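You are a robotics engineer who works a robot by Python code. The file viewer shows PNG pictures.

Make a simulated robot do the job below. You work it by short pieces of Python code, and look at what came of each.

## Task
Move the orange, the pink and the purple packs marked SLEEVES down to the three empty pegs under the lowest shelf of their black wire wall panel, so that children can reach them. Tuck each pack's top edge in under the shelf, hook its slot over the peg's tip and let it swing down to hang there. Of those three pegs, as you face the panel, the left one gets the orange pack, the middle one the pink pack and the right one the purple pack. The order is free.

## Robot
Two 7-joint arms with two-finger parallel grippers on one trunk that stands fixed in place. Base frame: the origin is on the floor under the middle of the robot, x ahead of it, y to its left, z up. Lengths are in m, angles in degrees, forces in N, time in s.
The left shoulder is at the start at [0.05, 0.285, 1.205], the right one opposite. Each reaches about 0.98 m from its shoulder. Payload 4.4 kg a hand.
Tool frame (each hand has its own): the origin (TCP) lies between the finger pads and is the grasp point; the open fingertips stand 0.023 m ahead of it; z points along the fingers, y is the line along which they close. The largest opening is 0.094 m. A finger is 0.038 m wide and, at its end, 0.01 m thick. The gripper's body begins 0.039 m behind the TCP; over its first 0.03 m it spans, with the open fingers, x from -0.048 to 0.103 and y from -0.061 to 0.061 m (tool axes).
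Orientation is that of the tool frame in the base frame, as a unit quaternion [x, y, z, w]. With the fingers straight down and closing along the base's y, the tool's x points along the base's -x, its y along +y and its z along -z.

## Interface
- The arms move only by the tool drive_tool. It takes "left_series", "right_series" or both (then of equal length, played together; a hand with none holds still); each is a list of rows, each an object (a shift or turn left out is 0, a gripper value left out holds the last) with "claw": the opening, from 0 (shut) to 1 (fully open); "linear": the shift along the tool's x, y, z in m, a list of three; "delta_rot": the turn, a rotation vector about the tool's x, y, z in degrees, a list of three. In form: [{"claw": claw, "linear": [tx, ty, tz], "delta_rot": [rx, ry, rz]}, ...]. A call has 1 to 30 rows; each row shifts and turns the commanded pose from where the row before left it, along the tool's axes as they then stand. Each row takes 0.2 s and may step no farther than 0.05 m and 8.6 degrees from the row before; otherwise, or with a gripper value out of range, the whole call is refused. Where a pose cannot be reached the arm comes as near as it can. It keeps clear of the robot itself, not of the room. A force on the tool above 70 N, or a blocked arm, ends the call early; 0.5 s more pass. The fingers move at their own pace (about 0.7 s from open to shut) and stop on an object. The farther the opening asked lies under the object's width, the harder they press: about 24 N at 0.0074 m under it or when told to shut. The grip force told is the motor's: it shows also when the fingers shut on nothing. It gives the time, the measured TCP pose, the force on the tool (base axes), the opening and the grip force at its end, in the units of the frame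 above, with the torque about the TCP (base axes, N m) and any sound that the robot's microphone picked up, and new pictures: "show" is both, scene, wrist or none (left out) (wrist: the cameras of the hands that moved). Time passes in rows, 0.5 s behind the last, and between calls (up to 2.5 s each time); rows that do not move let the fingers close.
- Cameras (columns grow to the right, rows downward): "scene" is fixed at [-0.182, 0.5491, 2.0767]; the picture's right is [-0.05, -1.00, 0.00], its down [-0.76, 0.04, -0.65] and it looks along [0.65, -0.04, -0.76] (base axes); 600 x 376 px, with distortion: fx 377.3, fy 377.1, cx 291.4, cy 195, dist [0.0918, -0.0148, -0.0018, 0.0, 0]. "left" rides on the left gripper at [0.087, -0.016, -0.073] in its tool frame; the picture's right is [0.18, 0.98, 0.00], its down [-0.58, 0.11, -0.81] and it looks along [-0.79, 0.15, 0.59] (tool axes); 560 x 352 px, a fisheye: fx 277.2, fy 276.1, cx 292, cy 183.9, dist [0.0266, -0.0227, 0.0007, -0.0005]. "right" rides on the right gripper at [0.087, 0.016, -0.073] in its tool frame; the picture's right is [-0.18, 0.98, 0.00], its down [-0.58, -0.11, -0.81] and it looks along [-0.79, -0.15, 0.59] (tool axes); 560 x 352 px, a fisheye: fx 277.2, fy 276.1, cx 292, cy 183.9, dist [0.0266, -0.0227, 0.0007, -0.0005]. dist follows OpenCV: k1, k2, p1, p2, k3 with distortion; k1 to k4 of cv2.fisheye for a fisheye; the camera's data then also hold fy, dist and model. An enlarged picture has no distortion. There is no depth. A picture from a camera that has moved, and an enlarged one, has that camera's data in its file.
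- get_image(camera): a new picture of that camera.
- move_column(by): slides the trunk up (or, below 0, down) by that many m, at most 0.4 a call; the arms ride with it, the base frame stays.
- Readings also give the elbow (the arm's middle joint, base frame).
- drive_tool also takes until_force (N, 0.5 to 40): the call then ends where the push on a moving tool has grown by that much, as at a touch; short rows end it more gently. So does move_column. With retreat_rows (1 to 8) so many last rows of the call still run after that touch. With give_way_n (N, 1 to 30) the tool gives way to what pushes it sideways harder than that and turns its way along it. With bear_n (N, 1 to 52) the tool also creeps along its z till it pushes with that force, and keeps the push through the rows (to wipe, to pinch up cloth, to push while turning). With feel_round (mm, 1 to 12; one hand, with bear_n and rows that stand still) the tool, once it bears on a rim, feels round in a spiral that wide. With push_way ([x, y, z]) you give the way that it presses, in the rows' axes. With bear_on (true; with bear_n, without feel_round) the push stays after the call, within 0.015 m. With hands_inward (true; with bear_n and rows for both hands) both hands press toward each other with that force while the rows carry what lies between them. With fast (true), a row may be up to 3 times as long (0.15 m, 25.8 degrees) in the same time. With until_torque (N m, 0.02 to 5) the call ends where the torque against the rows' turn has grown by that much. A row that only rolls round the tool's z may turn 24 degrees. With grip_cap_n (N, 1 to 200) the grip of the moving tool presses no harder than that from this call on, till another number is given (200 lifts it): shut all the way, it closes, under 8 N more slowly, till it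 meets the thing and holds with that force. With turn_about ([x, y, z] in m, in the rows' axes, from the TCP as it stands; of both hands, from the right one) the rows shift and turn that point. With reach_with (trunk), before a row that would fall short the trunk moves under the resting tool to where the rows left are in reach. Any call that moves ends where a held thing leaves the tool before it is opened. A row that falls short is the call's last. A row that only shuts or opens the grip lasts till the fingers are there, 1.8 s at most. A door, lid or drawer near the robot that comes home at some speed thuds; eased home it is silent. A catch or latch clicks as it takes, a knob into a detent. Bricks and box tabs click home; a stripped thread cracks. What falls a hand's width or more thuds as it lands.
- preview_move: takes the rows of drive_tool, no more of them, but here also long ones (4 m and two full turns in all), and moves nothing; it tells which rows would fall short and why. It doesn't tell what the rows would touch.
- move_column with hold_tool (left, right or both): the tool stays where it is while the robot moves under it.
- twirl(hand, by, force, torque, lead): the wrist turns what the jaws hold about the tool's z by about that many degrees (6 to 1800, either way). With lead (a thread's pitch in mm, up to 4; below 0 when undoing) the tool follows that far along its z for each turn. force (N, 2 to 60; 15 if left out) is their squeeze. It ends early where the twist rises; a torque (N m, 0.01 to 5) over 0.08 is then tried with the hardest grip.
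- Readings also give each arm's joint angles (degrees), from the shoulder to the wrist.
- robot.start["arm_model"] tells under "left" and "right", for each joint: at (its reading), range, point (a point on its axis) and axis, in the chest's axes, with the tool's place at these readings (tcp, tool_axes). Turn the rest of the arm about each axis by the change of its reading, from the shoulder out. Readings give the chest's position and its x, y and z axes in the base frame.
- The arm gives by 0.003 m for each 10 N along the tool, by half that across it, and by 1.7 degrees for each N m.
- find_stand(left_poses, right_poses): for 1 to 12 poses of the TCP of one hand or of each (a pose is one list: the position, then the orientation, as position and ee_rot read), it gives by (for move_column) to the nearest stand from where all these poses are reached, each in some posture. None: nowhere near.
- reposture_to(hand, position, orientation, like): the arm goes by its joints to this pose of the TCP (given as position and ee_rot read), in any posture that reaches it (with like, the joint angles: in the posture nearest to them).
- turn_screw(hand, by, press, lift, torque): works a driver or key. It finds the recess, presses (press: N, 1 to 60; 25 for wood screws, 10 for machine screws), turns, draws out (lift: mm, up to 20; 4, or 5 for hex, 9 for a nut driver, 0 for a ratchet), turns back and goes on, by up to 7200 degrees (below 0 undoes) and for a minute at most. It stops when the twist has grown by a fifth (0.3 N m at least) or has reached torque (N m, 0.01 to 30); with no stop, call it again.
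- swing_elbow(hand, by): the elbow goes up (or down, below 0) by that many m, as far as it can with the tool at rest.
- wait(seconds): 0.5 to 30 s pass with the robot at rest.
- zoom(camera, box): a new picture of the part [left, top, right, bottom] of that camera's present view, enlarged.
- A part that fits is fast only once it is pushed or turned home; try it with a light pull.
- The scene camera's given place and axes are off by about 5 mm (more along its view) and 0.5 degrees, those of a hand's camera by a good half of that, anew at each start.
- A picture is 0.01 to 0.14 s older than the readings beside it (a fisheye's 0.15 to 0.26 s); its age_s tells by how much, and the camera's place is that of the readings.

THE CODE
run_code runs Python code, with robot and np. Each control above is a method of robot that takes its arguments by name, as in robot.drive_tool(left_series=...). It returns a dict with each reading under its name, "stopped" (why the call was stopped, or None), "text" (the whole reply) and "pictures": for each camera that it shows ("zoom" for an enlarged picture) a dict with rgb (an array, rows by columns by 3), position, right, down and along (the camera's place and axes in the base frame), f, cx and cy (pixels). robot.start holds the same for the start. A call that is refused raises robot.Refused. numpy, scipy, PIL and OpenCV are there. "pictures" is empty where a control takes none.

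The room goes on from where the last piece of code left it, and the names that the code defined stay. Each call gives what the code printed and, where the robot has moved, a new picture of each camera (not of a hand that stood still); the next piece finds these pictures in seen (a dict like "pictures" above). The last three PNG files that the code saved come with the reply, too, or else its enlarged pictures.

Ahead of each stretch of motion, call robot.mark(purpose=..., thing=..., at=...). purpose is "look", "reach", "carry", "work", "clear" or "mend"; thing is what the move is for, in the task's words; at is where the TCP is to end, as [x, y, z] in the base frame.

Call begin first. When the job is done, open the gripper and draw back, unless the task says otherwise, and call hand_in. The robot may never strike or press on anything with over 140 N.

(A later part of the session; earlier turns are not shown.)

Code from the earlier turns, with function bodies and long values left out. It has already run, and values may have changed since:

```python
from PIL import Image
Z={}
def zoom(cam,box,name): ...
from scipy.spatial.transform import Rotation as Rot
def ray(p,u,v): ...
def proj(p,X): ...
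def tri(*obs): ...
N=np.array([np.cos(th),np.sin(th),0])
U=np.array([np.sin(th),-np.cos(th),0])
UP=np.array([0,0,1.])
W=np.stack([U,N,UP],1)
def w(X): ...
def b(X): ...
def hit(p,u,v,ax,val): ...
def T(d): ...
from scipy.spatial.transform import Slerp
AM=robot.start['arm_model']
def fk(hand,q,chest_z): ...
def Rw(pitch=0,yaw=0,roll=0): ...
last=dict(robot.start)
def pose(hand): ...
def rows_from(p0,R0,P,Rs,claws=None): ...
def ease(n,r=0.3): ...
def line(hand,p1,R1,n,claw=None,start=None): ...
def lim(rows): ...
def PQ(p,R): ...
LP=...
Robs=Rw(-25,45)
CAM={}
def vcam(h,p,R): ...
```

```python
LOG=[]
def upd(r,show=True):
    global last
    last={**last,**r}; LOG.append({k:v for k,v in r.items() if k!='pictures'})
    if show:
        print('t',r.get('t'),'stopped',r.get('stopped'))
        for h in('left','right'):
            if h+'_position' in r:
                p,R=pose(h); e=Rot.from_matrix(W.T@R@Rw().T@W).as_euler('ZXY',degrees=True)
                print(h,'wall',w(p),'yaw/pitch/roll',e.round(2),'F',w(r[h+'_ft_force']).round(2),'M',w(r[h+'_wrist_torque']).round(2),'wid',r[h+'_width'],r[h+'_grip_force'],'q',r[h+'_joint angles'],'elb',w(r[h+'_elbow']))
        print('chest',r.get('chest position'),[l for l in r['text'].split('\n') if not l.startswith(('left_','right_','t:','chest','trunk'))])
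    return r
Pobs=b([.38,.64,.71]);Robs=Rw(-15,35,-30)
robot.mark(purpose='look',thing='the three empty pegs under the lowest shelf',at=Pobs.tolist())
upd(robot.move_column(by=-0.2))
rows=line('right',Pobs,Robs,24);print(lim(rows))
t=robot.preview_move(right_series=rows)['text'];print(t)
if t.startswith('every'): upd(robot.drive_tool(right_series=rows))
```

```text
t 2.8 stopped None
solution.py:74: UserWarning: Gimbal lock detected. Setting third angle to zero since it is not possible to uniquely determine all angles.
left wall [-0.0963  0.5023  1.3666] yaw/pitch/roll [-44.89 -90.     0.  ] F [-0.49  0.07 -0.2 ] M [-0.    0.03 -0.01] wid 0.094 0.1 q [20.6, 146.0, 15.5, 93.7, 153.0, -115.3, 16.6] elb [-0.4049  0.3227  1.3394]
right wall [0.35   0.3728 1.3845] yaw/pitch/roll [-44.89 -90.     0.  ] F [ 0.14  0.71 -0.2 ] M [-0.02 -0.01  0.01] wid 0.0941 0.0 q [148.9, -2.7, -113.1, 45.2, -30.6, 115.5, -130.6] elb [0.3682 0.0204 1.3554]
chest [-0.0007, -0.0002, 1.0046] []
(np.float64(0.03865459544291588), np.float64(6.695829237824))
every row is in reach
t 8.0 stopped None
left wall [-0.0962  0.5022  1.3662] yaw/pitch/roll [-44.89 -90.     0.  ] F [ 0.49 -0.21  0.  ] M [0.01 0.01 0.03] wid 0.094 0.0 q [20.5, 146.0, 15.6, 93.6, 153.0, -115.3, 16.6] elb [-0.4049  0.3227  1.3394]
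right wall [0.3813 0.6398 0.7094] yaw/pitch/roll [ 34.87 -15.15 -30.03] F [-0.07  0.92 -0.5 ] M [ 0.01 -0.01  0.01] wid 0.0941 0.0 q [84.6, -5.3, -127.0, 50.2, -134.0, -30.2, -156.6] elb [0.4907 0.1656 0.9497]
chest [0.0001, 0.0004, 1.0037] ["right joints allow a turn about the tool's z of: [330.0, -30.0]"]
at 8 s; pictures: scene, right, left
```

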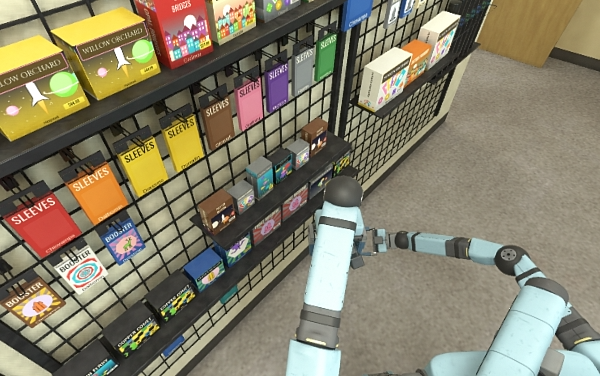

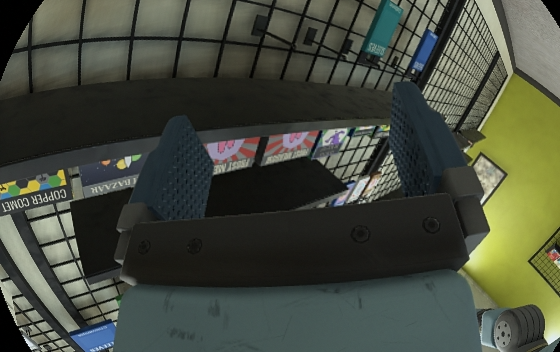

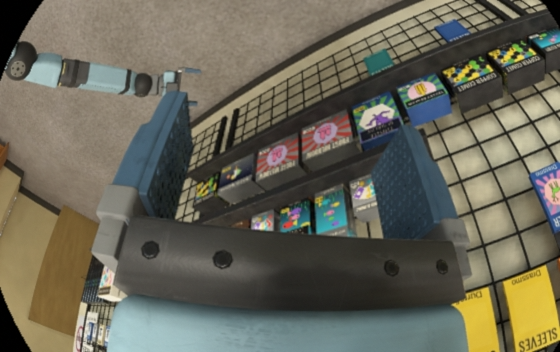

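```python
def zoom(cam,box,name,gam=1.0,sc=1,quiet=True):
    r=robot.zoom(camera=cam,box=[int(round(x)) for x in box])
    p=r['pictures']['zoom']; Z[name]=p
    im=Image.fromarray((255*(p['rgb']/255.)**gam).astype(np.uint8))
    if sc!=1: im=im.resize((im.width*sc,im.height*sc),Image.LANCZOS)
    im.save(name+'.png')
    if not quiet: print(name,p['rgb'].shape,{k:v for k,v in p.items() if k!='rgb'})
    return p
Z['r1']=seen['right'];Z['l1']=seen['left']
zoom('right',[240,0,450,150],'r_all',.6,2,False)
zoom('right',[245,0,325,70],'r_p3',.6,2,False)
zoom('right',[330,0,420,90],'r_p1',.6,2,False)
```

```text
r_all (560, 560, 3) {'position': array([0.7335, 0.0871, 0.6499]), 'right': array([-0.9426,  0.0817, -0.3237]), 'down': array([-0.3081, -0.5867,  0.7489]), 'along': array([-0.1287,  0.8057,  0.5782]), 'f': 563.7, 'cx': 125.1, 'cy': 569.0, 'age_s': 0.248}
r_p3 (560, 560, 3) {'position': array([0.7335, 0.0871, 0.6499]), 'right': array([-0.9426,  0.0817, -0.3237]), 'down': array([-0.3081, -0.5867,  0.7489]), 'along': array([-0.1287,  0.8057,  0.5782]), 'f': 1595.2, 'cx': 328.1, 'cy': 1255.2, 'age_s': 0.248}
r_p1 (560, 560, 3) {'position': array([0.7335, 0.0871, 0.6499]), 'right': array([-0.9426,  0.0817, -0.3237]), 'down': array([-0.3081, -0.5867,  0.7489]), 'along': array([-0.1287,  0.8057,  0.5782]), 'f': 1123.7, 'cx': -133.0, 'cy': 958.4, 'age_s': 0.248}
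at 8 s; pictures: r_all.png, r_p3.png, r_p1.png
```

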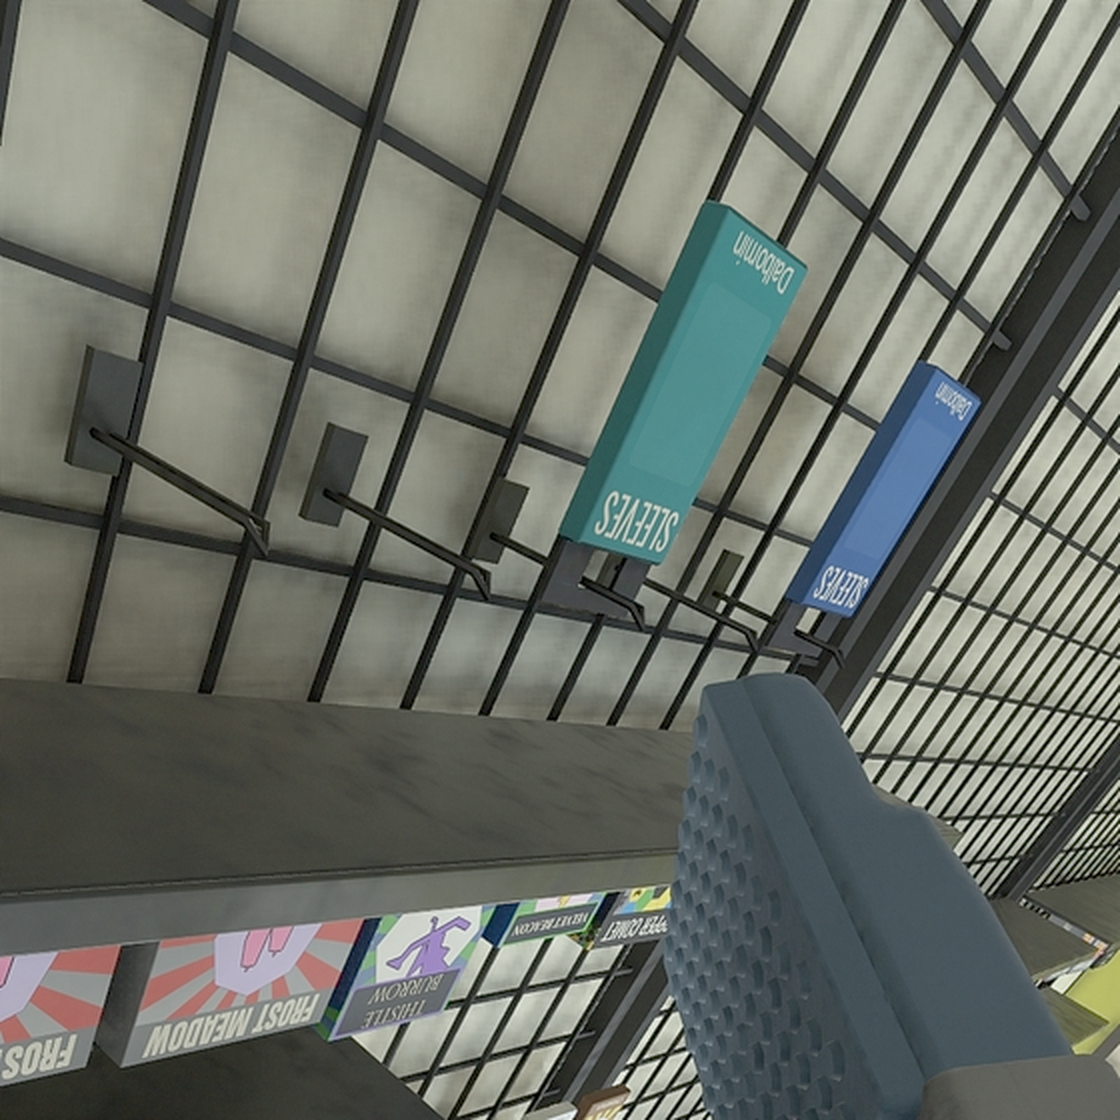

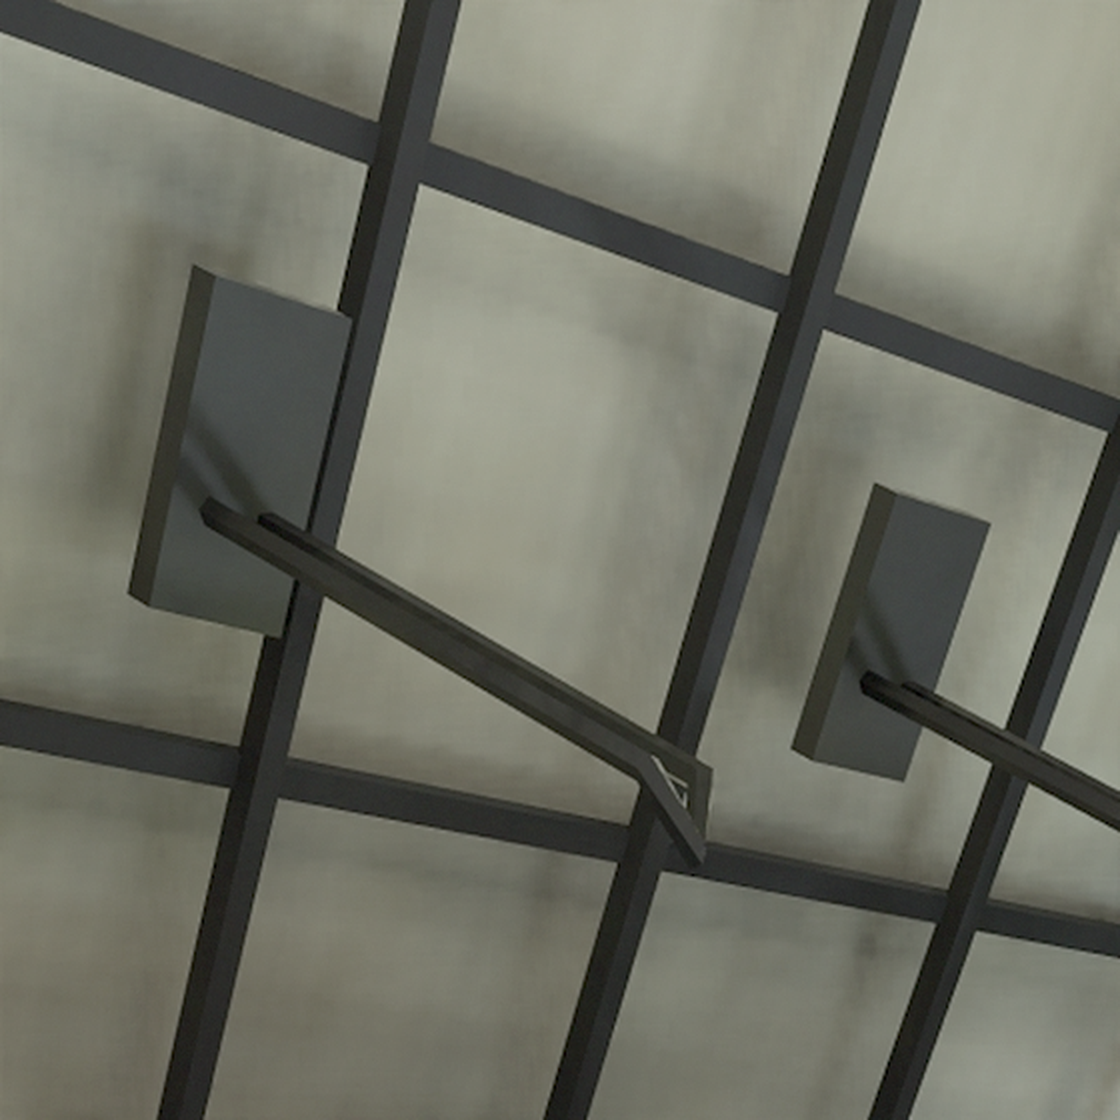

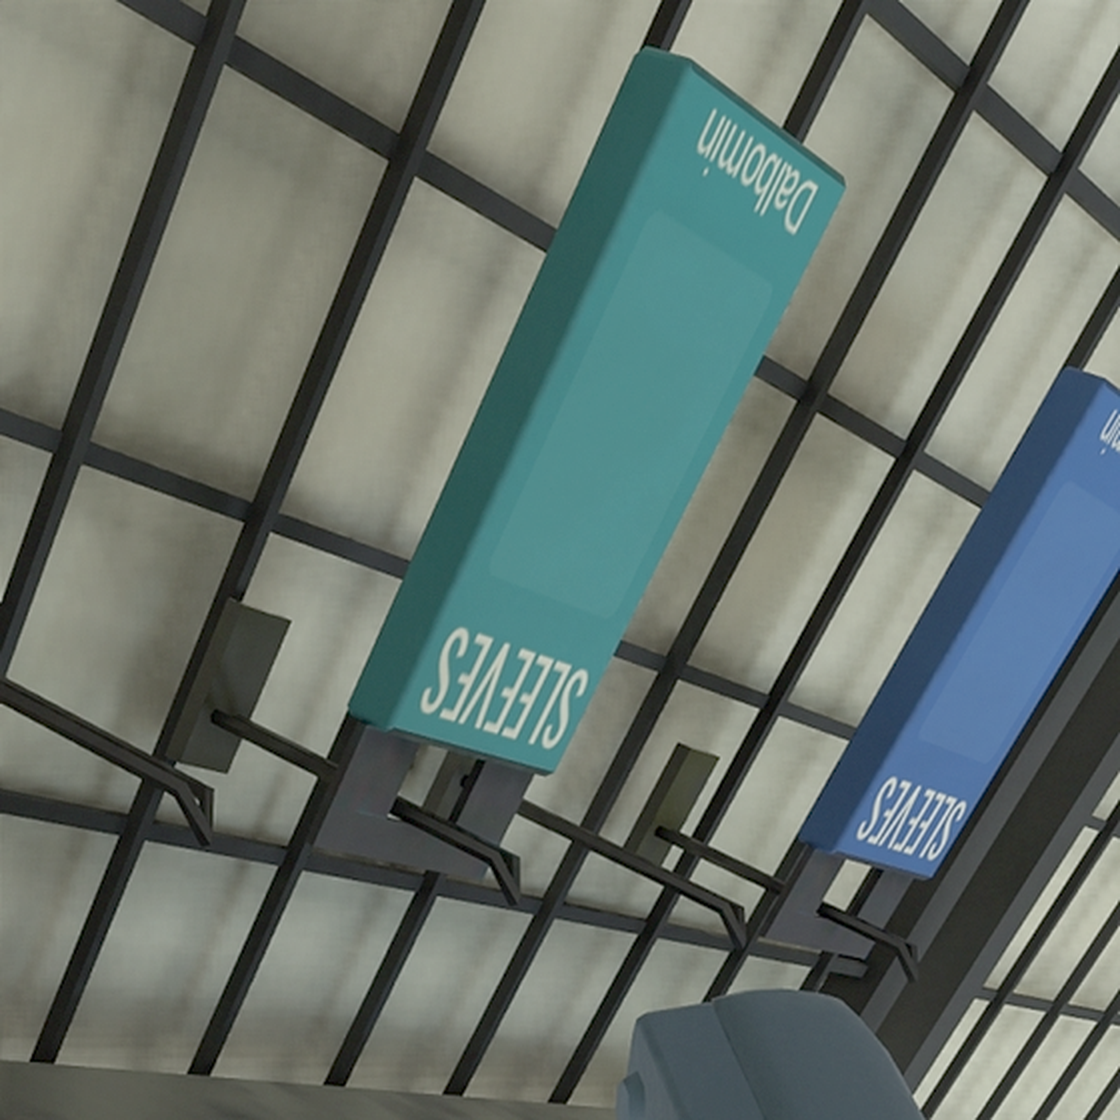

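```python
h2=lambda n,u,v:(n,(u+.5)/2-.5,(v+.5)/2-.5)
T({'teal BL':(('z_sh',309,335),('zl_d',152,221),h2('r_p1',846,185)),
 'teal BR':(('z_sh',351,298),('zl_d',77,267),h2('r_p1',690,60)),
 'blue BL':(('z_low',195,331),('zl_d',447,33),h2('r_all',981,401)),
 'blue BR':(('z_low',239,295),('zl_d',347,94),h2('r_all',936,366))})
for n in(.947,.950):
  print('teal',n,[hit(*h2('r_p1',*x),1,n) for x in[(846,185),(690,60),(388,727),(551,775)]])
ur=hit(*h2('r_p1',690,60),1,.947)[0]
print('thick',hit(*h2('r_p1',642,46),0,ur),hit(*h2('r_p1',348,714),0,ur),'tab',hit(*h2('r_p1',314,846),0,ur),hit(*h2('r_p1',366,727),0,ur),hit(*h2('r_p1',357,724),0,ur))
uc=ur-.043
print('teal peg base',hit(*h2('r_p1',215,717),0,uc+.005),'bend',hit(*h2('r_p1',494,858),0,uc+.005),'tip',hit(*h2('r_p1',517,902),0,uc))
for n in(1.005,1.01,1.015):
  print(n,'plate3',[hit(*h2('r_p3',*x),1,n) for x in[(216,277),(352,318),(149,605),(281,637),(208,512),(264,526)]])
for n in(.912,.917):
  print(n,'tips',hit(*h2('r_p3',701,861),1,n),hit(*h2('r_p1',207,844),1,n),hit(*h2('r_p1',517,902),1,n),hit(*h2('r_p1',743,944),1,n),hit(*h2('r_p1',915,978),1,n))
print('shelf back',hit(*h2('r_all',0,678),1,1.015),hit(*h2('r_all',690,731),1,1.015))
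for n in(.85,.87,.89): print('shelf front',hit(*h2('r_all',0,897),1,n),hit(*h2('r_all',670,853),1,n),hit(*h2('r_all',0,955),1,n))
print('grid',[hit(*h2('r_all',*x),1,1.017) for x in[(219,35),(372,130),(490,200),(160,305),(303,360),(415,401),(512,437),(110,523)]])
```

```text
teal BL [-0.1868  0.9429  0.5604] [0.0073, 0.0042, 0.0036]
teal BR [-0.103   0.9423  0.5585] [0.0098, 0.0049, 0.0059]
blue BL [-0.467   0.945   0.5598] [0.0046, 0.0034, 0.0014]
blue BR [-0.3822  0.9434  0.5577] [0.0089, 0.0039, 0.0055]
teal 0.947 [array([-0.1883,  0.947 ,  0.5622]), array([-0.1016,  0.947 ,  0.5619]), array([-0.1048,  0.947 ,  0.7003]), array([-0.1914,  0.947 ,  0.7005])]
teal 0.95 [array([-0.1936,  0.95  ,  0.5615]), array([-0.1061,  0.95  ,  0.5611]), array([-0.1094,  0.95  ,  0.7007]), array([-0.1967,  0.95  ,  0.7009])]
thick [-0.1016  0.9601  0.5619] [-0.1016  0.9577  0.7014] tab [-0.1016  0.9502  0.7316] [-0.1016  0.951   0.7022] [-0.1016  0.9539  0.7025]
teal peg base [-0.1396  1.0251  0.7205] bend [-0.1396  0.9216  0.7191] tip [-0.1446  0.9121  0.7263]
1.005 plate3 [array([0.1621, 1.005 , 0.6915]), array([0.1393, 1.005 , 0.6911]), array([0.1617, 1.005 , 0.7311]), array([0.1387, 1.005 , 0.7312]), array([0.1554, 1.005 , 0.7182]), array([0.1458, 1.005 , 0.7181])]
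1.01 plate3 [array([0.1586, 1.01  , 0.692 ]), array([0.1356, 1.01  , 0.6916]), array([0.1582, 1.01  , 0.7321]), array([0.1349, 1.01  , 0.7321]), array([0.1519, 1.01  , 0.719 ]), array([0.1422, 1.01  , 0.7189])]
1.015 plate3 [array([0.1551, 1.015 , 0.6925]), array([0.1318, 1.015 , 0.6921]), array([0.1547, 1.015 , 0.733 ]), array([0.1312, 1.015 , 0.7331]), array([0.1483, 1.015 , 0.7198]), array([0.1385, 1.015 , 0.7197])]
0.912 tips [0.1356 0.912  0.7274] [-0.0038  0.912   0.7274] [-0.1444  0.912   0.7262] [-0.2839  0.912   0.725 ] [-0.4232  0.912   0.7245]
0.917 tips [0.1308 0.917  0.7286] [-0.0108  0.917   0.7286] [-0.1535  0.917   0.7274] [-0.295   0.917   0.7262] [-0.4365  0.917   0.7256]
shelf back [0.168  1.015  0.8214] [-0.4806  1.015   0.8176]
shelf front [0.2621 0.85   0.8261] [-0.1837  0.85    0.8252] [0.257  0.85   0.8486]
shelf front [0.2476 0.87   0.8392] [-0.2312  0.87    0.8382] [0.2422 0.87   0.8634]
shelf front [0.2332 0.89   0.8523] [-0.2787  0.89    0.8512] [0.2274 0.89   0.8781]
grid [array([0.1308, 1.017 , 0.5928]), array([0.049 , 1.017 , 0.5935]), array([-0.0306,  1.017 ,  0.5931]), array([0.1289, 1.017 , 0.6721]), array([0.0484, 1.017 , 0.6726]), array([-0.0292,  1.017 ,  0.6722]), array([-0.111 ,  1.017 ,  0.6721]), array([0.1282, 1.017 , 0.7517])]
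at 8 s; pictures: none, as the robot has not moved
```

```python
print('booster',hit('z_or',362,341,1,.915),hit('z_or',382,274,1,.953))
def cyc(u0,u1):
    return [([u0,.88,1.415],0),([u0,.947,1.415],0),([u0,.89,1.425],0),([u0,.78,1.3],-3),([(u0+u1)/2,.77,1.0],-10),([u1,.77,.7],-18),([u1,.85,.635],-18),([u1,.915,.63],-18),([u1,.947,.615],0),([u1,.78,.62],0),([u1,.77,1.0],0)]
def prev(L):
    p,R=pose('left'); print(robot.preview_move(left_series=rows_from(p,R,[b(x) for x,_ in L],[Rw(a) for _,a in L]))['text'])
prev(cyc(-.383,-.284)+cyc(.076,-.004)[:9])
prev(cyc(.191,.136)+cyc(.076,-.004)[:9])
prev(cyc(.076,-.004)+cyc(.191,.136)[:9])
```

```text
booster [-0.3917  0.915   1.3355] [-0.3502  0.953   1.3396]
every row is in reach
left hand would fall short: row 2, 6, 7, 8, 9, 10, 11, 18, 19, 20 (row 2: joint 2 at its end (1 is at the shoulder); short by 0.011 m and 0.0 degrees; another posture of the arm reaches the last pose; with reach_with the robot looks for a place from which the rows are in reach)
left hand would fall short: row 7, 8, 9, 10, 11, 13, 17, 18, 19, 20 (row 7: joint 1, 2 at its end (1 is at the shoulder); short by 0.08 m and 0.0 degrees; another posture of the arm reaches the last pose; with reach_with the robot looks for a place from which the rows are in reach)
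at 8 s; pictures: scene
```

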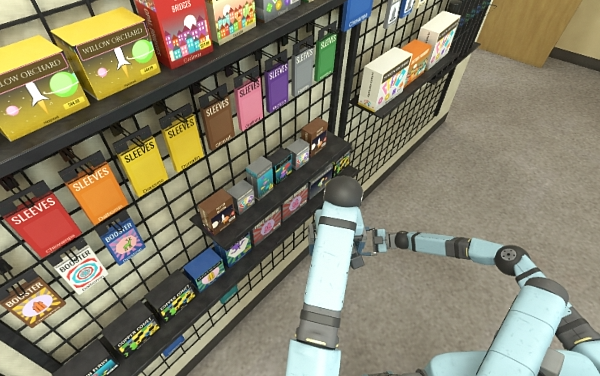

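```python
def path(hand,wps,n,claw=None,r=.3,start=None):
    """smooth path (Bezier) by wall-frame control points [(pos,R)...]"""
    from math import comb
    p0,R0=start or pose(hand)
    C=np.array([p0]+[b(x) for x,_ in wps]); Rl=wps[-1][1]
    V=np.array([Rot.from_matrix(R@Rl.T).as_rotvec() for R in [R0]+[R for _,R in wps]])
    t=np.linspace(0,1,400);k=len(C)-1
    B=np.stack([comb(k,i)*t**i*(1-t)**(k-i) for i in range(k+1)],1)
    P=B@C;Vv=B@V
    d=np.r_[0,np.cumsum(np.hypot(np.linalg.norm(np.diff(P,axis=0),axis=1),.25*np.linalg.norm(np.diff(Vv,axis=0),axis=1)))]
    s=ease(n,r)*d[-1]
    Ps=np.stack([np.interp(s,d,P[:,i]) for i in range(3)],1);Vs=np.stack([np.interp(s,d,Vv[:,i]) for i in range(3)],1)
    global lastpath; lastpath=Ps@W
    return rows_from(p0,R0,Ps,[Rot.from_rotvec(v).as_matrix()@Rl for v in Vs],[claw]*n)
def go(rows,**k):
    t=robot.preview_move(left_series=rows)['text'];print(lim(rows),t)
    if t.startswith('every'): return upd(robot.drive_tool(left_series=rows,**k))
import warnings;warnings.filterwarnings('ignore')
robot.mark(purpose='reach',thing='the orange SLEEVES pack',at=b([-.383,.947,1.415]).tolist())
go(path('left',[([-.383,.72,1.415],Rw(0)),([-.383,.875,1.415],Rw(0))],20,1))
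```

```text
(np.float64(0.033504027782456), np.float64(7.204935062178709)) every row is in reach
t 12.5 stopped None
left wall [-0.3851  0.8738  1.4135] yaw/pitch/roll [-0.18  0.02  0.26] F [ 0.21 -0.35  0.1 ] M [ 0.01 -0.02  0.02] wid 0.094 0.1 q [41.6, 110.0, 0.8, 77.7, 61.3, -51.9, 25.0] elb [-0.5009  0.4591  1.1296]
right wall [0.3814 0.6398 0.7095] yaw/pitch/roll [ 34.87 -15.15 -30.03] F [0.21 0.92 0.9 ] M [ 0.01  0.01 -0.02] wid 0.0941 0.1 q [84.3, -5.4, -127.0, 50.0, -134.0, -30.3, -156.7] elb [0.4868 0.1662 0.9542]
chest [0.0004, 0.0, 1.0054] ["left joints allow a turn about the tool's z of: [210.0, -150.0]"]
at 12 s; pictures: scene, left
```

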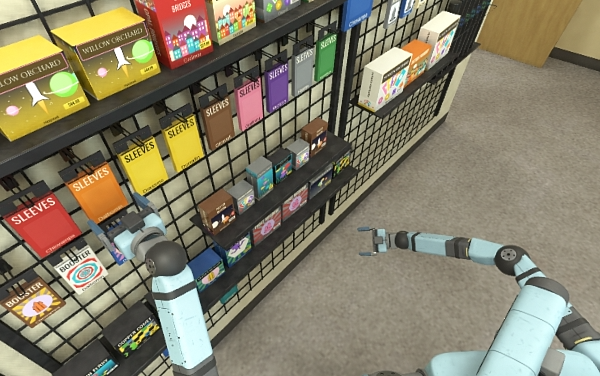

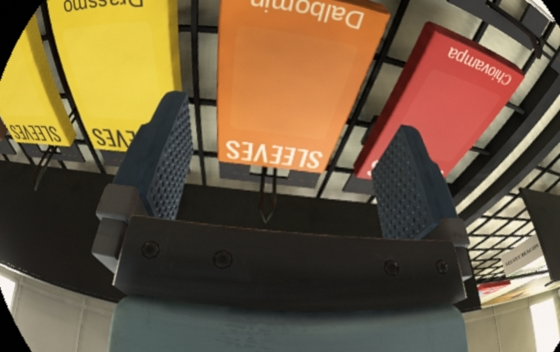

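```python
Z['l2']=seen['left']; POSE={'l2':pose('left')}
zoom('left',[205,120,340,230],'l_or_top',.7,2,False)
zoom('left',[160,0,440,230],'l_or_all',.8,2,False)
zoom('scene',[50,140,190,280],'s_or',.8,2,False)
```

```text
l_or_top (560, 560, 3) {'position': array([0.3045, 0.8291, 1.3269]), 'right': array([-0.6928,  0.6984, -0.1797]), 'down': array([-0.6473, -0.4924,  0.5818]), 'along': array([0.3178, 0.5194, 0.7932]), 'f': 1104.1, 'cx': 363.7, 'cy': 317.9, 'age_s': 0.22}
l_or_all (560, 560, 3) {'position': array([0.3045, 0.8291, 1.3269]), 'right': array([-0.6928,  0.6984, -0.1797]), 'down': array([-0.6473, -0.4924,  0.5818]), 'along': array([0.3178, 0.5194, 0.7932]), 'f': 423.5, 'cx': 259.8, 'cy': 427.6, 'age_s': 0.22}
s_or (377, 600, 3) {'position': array([-0.182 ,  0.5491,  2.0767]), 'right': array([-0.054 , -0.9985,  0.    ]), 'down': array([-0.7556,  0.0408, -0.6538]), 'along': array([ 0.6528, -0.0353, -0.7567]), 'f': 1024.1, 'cx': 753.4, 'cy': 147.7, 'age_s': 0.074}
at 12 s; pictures: l_or_top.png, l_or_all.png, s_or.png
```

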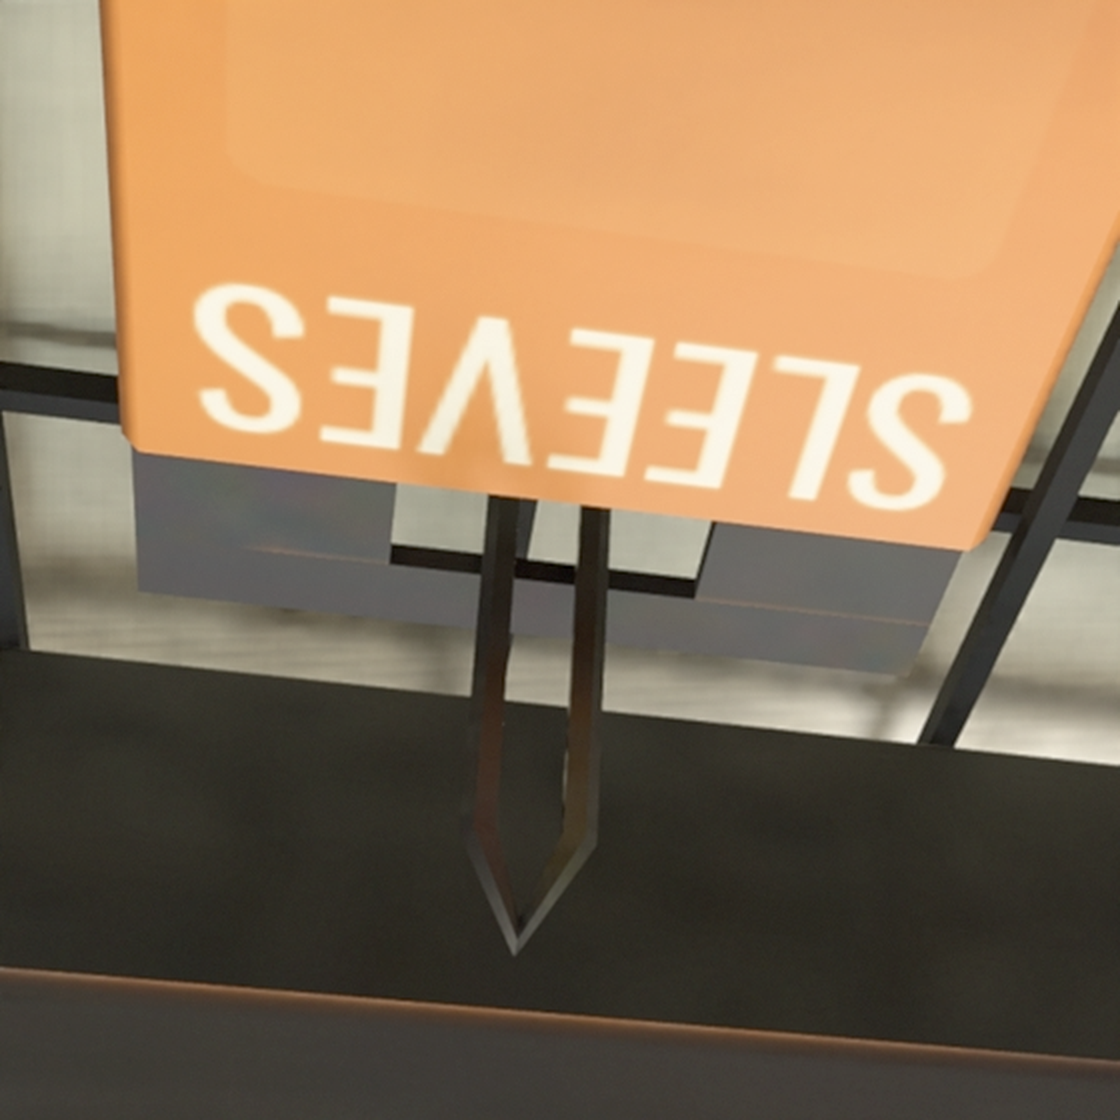

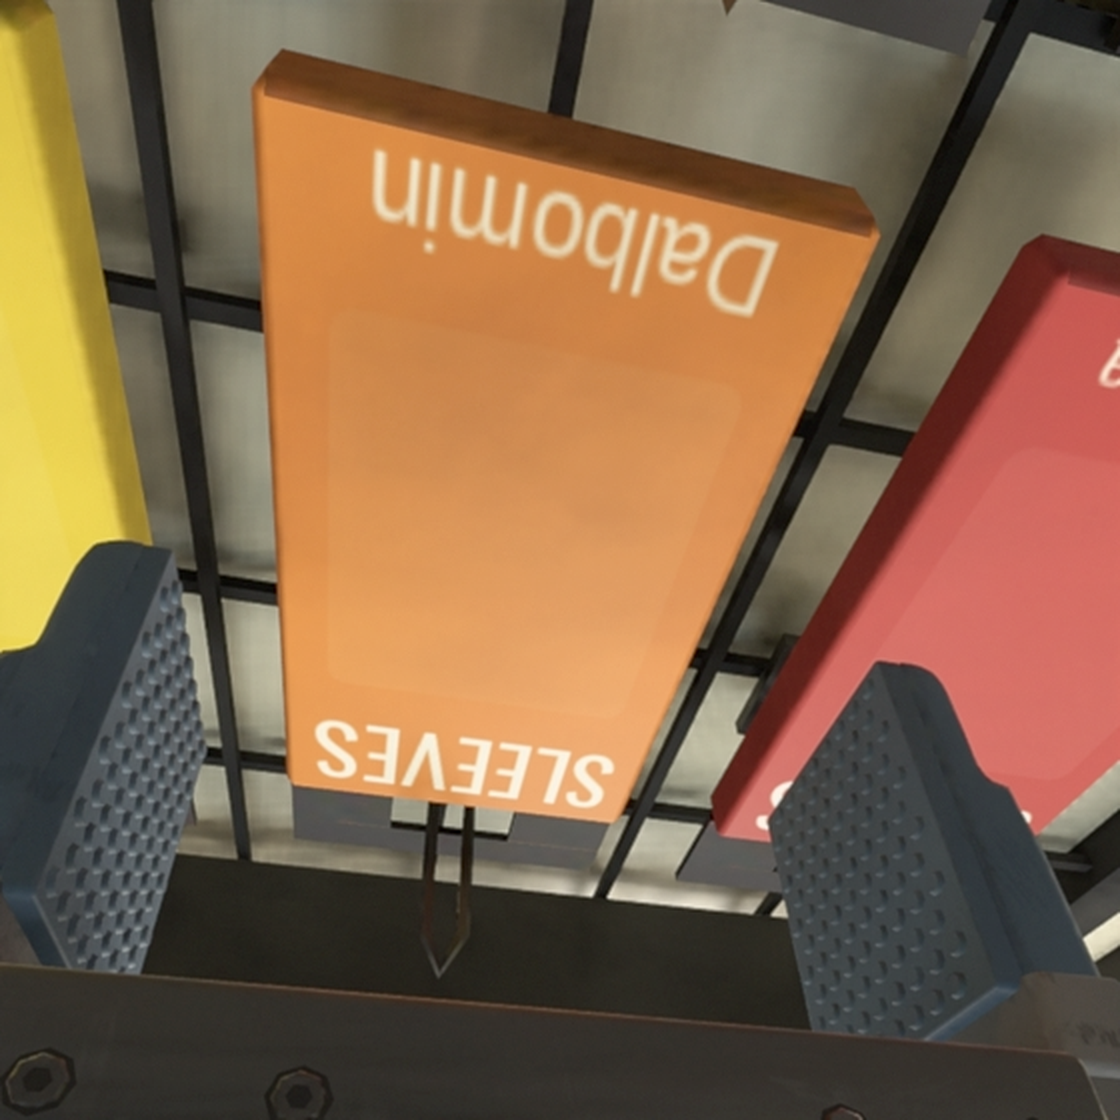

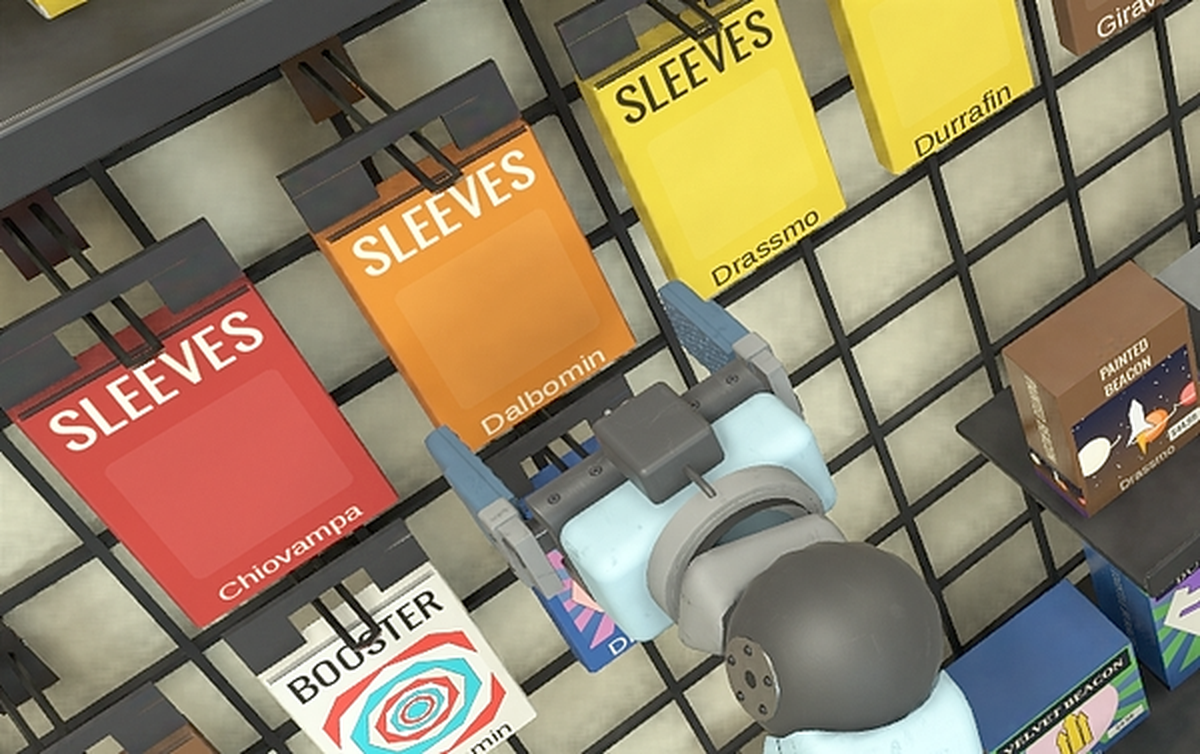

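```python
def hit_t(name,u,v,ax,val,ps):
    o,d=ray(Z[name],u,v);p,R=ps;o=R.T@(o-p);d=R.T@d;return o+d*(val-o[ax])/d[ax]
ps=POSE['l2']
for x in[(166,548),(207,750),(876,662),(768,818)]: print('finger',hit_t(*h2('l_or_all',*x),2,.023,ps))
T({'BL':(h2('s_or',473,452),h2('l_or_all',878,235),('zl_a',415,223)),
'BR':(h2('s_or',637,344),h2('l_or_all',254,91),('zl_a',289,257)),
'TR':(h2('s_or',531,123),h2('l_or_top',126,450),('zl_a',394,391)),
'TL':(h2('s_or',324,247),h2('l_or_top',982,550)),
'tabTR':(h2('s_or',493,62),h2('l_or_top',140,591),('zl_a',423,431)),
'tabTL':(h2('s_or',280,179),h2('l_or_top',905,676)),
'tip':(h2('s_or',446,180),h2('l_or_top',515,953)),
})
for n in(.944,.947,.950):
    print(n,[hit(*h2('l_or_all',*x),1,n) for x in[(878,235),(254,91)]],[hit(*h2('l_or_top',*x),1,n) for x in[(982,550),(126,450)]])
zb=hit(*h2('l_or_all',560,165),1,.947)[2]
print('back',hit(*h2('l_or_all',283,49),2,zb),hit(*h2('l_or_all',853,187),2,zb))
print('tab',[hit(*h2('l_or_top',*x),1,.9515) for x in[(140,591),(905,676),(390,563),(695,598)]])
print('peg',[hit(*h2('l_or_top',*x),2,1.517) for x in[(470,846),(597,846)]], 'booster tip',hit(*h2('l_or_all',728,13),1,.914))
```

```text
finger [ 0.0156 -0.0474  0.023 ]
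finger [-0.0219 -0.0463  0.023 ]
finger [0.0151 0.051  0.023 ]
finger [-0.0216  0.0506  0.023 ]
BL [-0.4249  0.9451  1.3634] [0.0023, 0.0039, 0.0029]
BR [-0.3407  0.9472  1.3623] [0.0016, 0.001, 0.0019]
TR [-0.3389  0.9469  1.5012] [0.002, 0.0024, 0.0033]
TL [-0.4283  0.9446  1.4988] [0.0003, 0.0003]
tabTR [-0.3392  0.9523  1.5316] [0.0023, 0.0018, 0.0035]
tabTL [-0.4279  0.9508  1.5309] [0.0008, 0.0008]
tip [-0.3853  0.9086  1.5278] [0.0002, 0.0002]
0.944 [array([-0.4284,  0.944 ,  1.3619]), array([-0.3423,  0.944 ,  1.3619])] [array([-0.4284,  0.944 ,  1.498 ]), array([-0.3418,  0.944 ,  1.4983])]
0.947 [array([-0.4296,  0.947 ,  1.3626]), array([-0.3417,  0.947 ,  1.3627])] [array([-0.4296,  0.947 ,  1.5017]), array([-0.3412,  0.947 ,  1.5019])]
0.95 [array([-0.4309,  0.95  ,  1.3634]), array([-0.3411,  0.95  ,  1.3634])] [array([-0.4308,  0.95  ,  1.5053]), array([-0.3406,  0.95  ,  1.5056])]
back [-0.3414  0.9711  1.363 ] [-0.4317  0.9703  1.363 ]
tab [array([-0.3409,  0.9515,  1.5315]), array([-0.4289,  0.9515,  1.5317]), array([-0.3681,  0.9515,  1.5213]), array([-0.4021,  0.9515,  1.5213])]
peg [array([-0.3793,  0.9142,  1.517 ]), array([-0.3919,  0.9156,  1.517 ])] booster tip [-0.3931  0.914   1.3406]
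at 12 s; pictures: none, as the robot has not moved
```

```python
go(path('left',[([-.384,.885,1.415],Rw(0)),([-.384,.90,1.415],Rw(0)),([-.384,.951,1.415],Rw(0))],8,1))
zoom('left',[140,0,470,240],'l_or_in',.8,2)
zoom('scene',[50,140,170,250],'s_or_in',.8,2)
```

```text
(np.float64(0.012254627765229922), np.float64(0.1303104770399563)) every row is in reach
t 14.4 stopped None
left wall [-0.382   0.9527  1.4154] yaw/pitch/roll [ 0.15 -0.01 -0.44] F [0.14 0.   0.5 ] M [0.01 0.01 0.02] wid 0.094 0.0 q [18.8, 113.6, 10.7, 62.4, 68.9, -40.6, 23.6] elb [-0.4639  0.4823  1.1753]
right wall [0.3813 0.6399 0.7094] yaw/pitch/roll [ 34.87 -15.15 -30.03] F [-0.14 -0.    0.8 ] M [ 0.02 -0.02  0.  ] wid 0.0941 0.1 q [84.3, -5.4, -127.0, 50.0, -134.0, -30.3, -156.7] elb [0.4868 0.1662 0.9542]
chest [0.0005, 0.0, 1.0054] ["left joints allow a turn about the tool's z of: [200.0, -150.0]"]
at 14 s; pictures: scene, left, l_or_in.png, s_or_in.png
```

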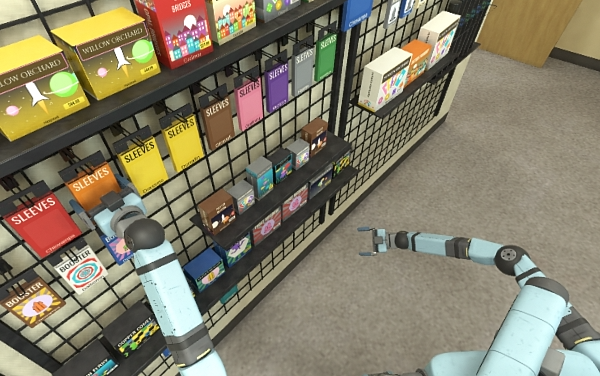

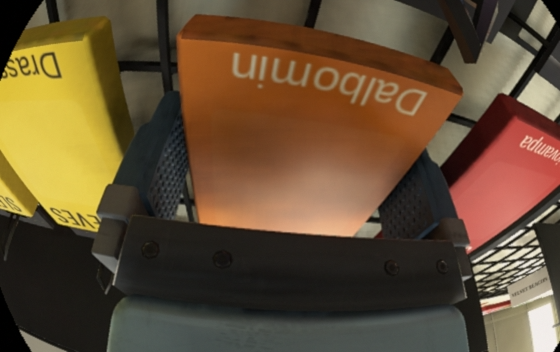

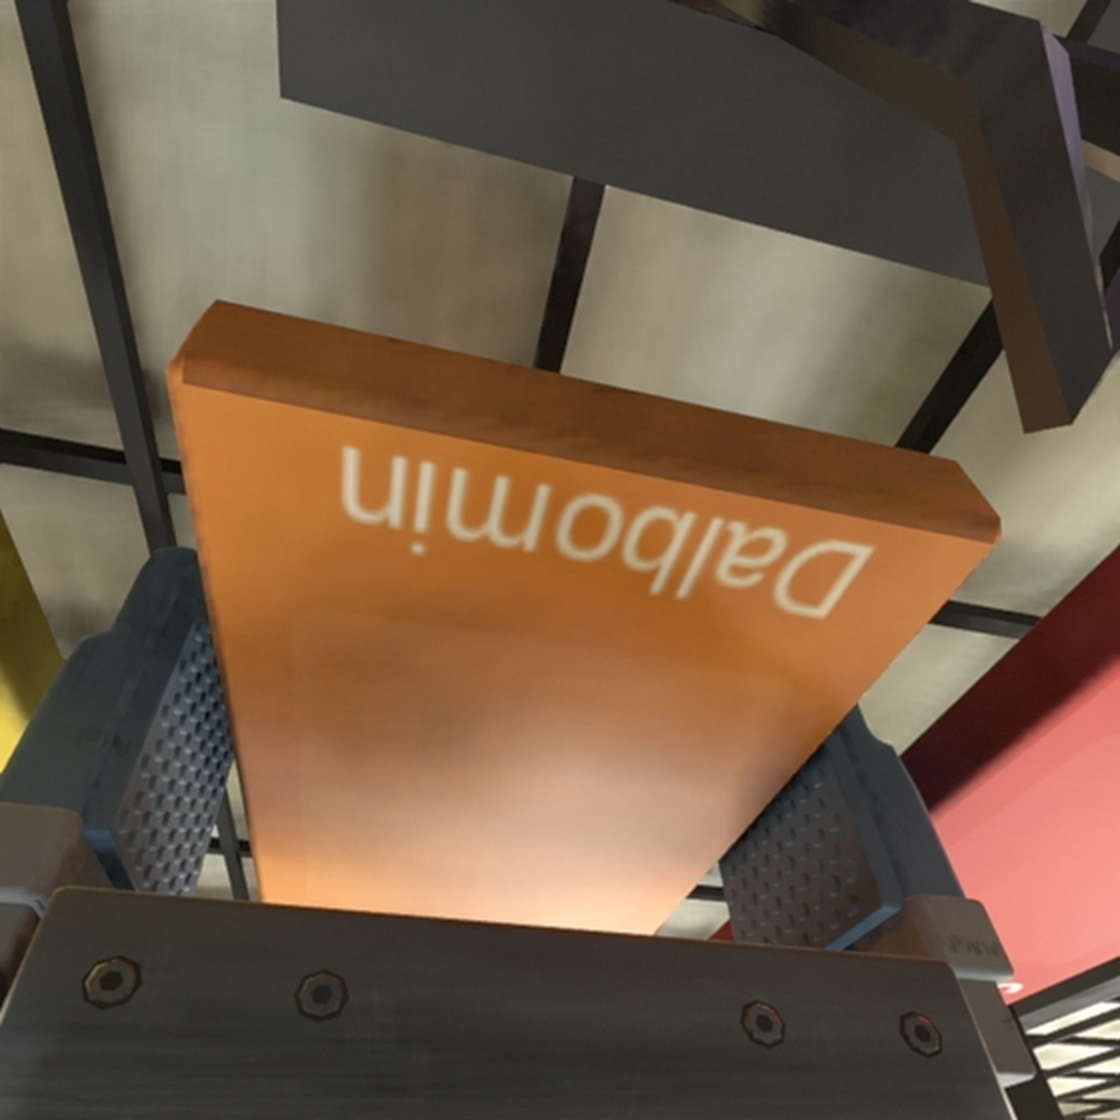

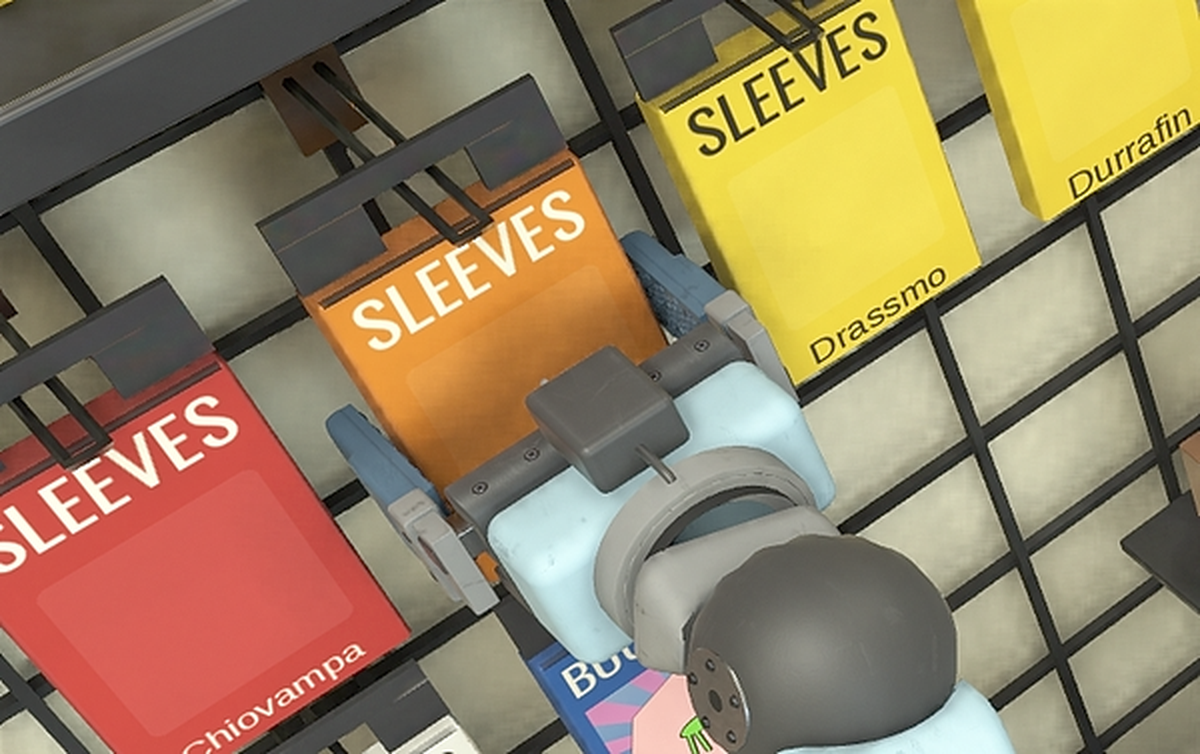

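```python
pm,Rm=POSE['l2']; pc,Rc=b([-.383,.875,1.415]),Rw(0)
CMD=(pc+Rc@Rm.T@(b([-.384,.951,1.415])-pm),Rc@Rm.T@Rw(0))
print('cmd',w(CMD[0]),Rot.from_matrix(W.T@CMD[1]@Rw().T@W).as_euler('ZXY',degrees=True))
def integ(ps,rows):
    p,R=ps
    for r in rows:
        p=p+R@np.array(r.get('linear',[0,0,0]));R=R@Rot.from_rotvec(np.radians(r.get('delta_rot',[0,0,0]))).as_matrix()
    return p,R
def go(rows,**k):
    global CMD
    t=robot.preview_move(left_series=rows)['text'];print(np.round(lim(rows),3),t)
    if not t.startswith('every'): raise RuntimeError('not in reach')
    r=upd(robot.drive_tool(left_series=rows,**k))
    CMD=integ(CMD,rows) if not r['stopped'] else pose('left')
    print('cmd',w(CMD[0]))
    if r['stopped']: raise RuntimeError('stopped')
    return r
def campose(name,h='left'):
    c=Z[name];R=np.stack([c['right'],c['down'],c['along']],1)@CAM[h]['R'].T
    return c['position']-R@CAM[h]['t'],R
upd(robot.drive_tool(left_series=[{'claw':0.0}],grip_cap_n=16))
zoom('left',[140,0,470,240],'l_or_g',.8,2)
zoom('scene',[50,140,170,250],'s_or_g',.8,2)
print(w(campose('l_or_in')[0]),w(campose('l_or_g')[0]))
```

```text
cmd [-0.3822  0.9522  1.4165] [ 0.178  -0.0186 -0.2556]
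t 15.2 stopped None
left wall [-0.3814  0.9525  1.4157] yaw/pitch/roll [ 0.33  0.01 -0.62] F [ 0.42 -0.85  0.4 ] M [-0.    0.03 -0.03] wid 0.087 13.9 q [19.0, 113.5, 10.6, 62.6, 68.6, -40.7, 23.7] elb [-0.4637  0.4813  1.1721]
right wall [0.3813 0.6399 0.7094] yaw/pitch/roll [ 34.87 -15.15 -30.03] F [ 0.28 -0.71 -0.5 ] M [0.01 0.02 0.01] wid 0.0941 0.0 q [84.3, -5.4, -127.0, 50.0, -134.0, -30.3, -156.7] elb [0.4868 0.1662 0.9542]
chest [0.0004, 0.0001, 1.0054] ["left joints allow a turn about the tool's z of: [200.0, -150.0]"]
[-0.3815  0.9543  1.418 ] [-0.3818  0.9548  1.4157]
at 15 s; pictures: scene, left, l_or_g.png, s_or_g.png
```

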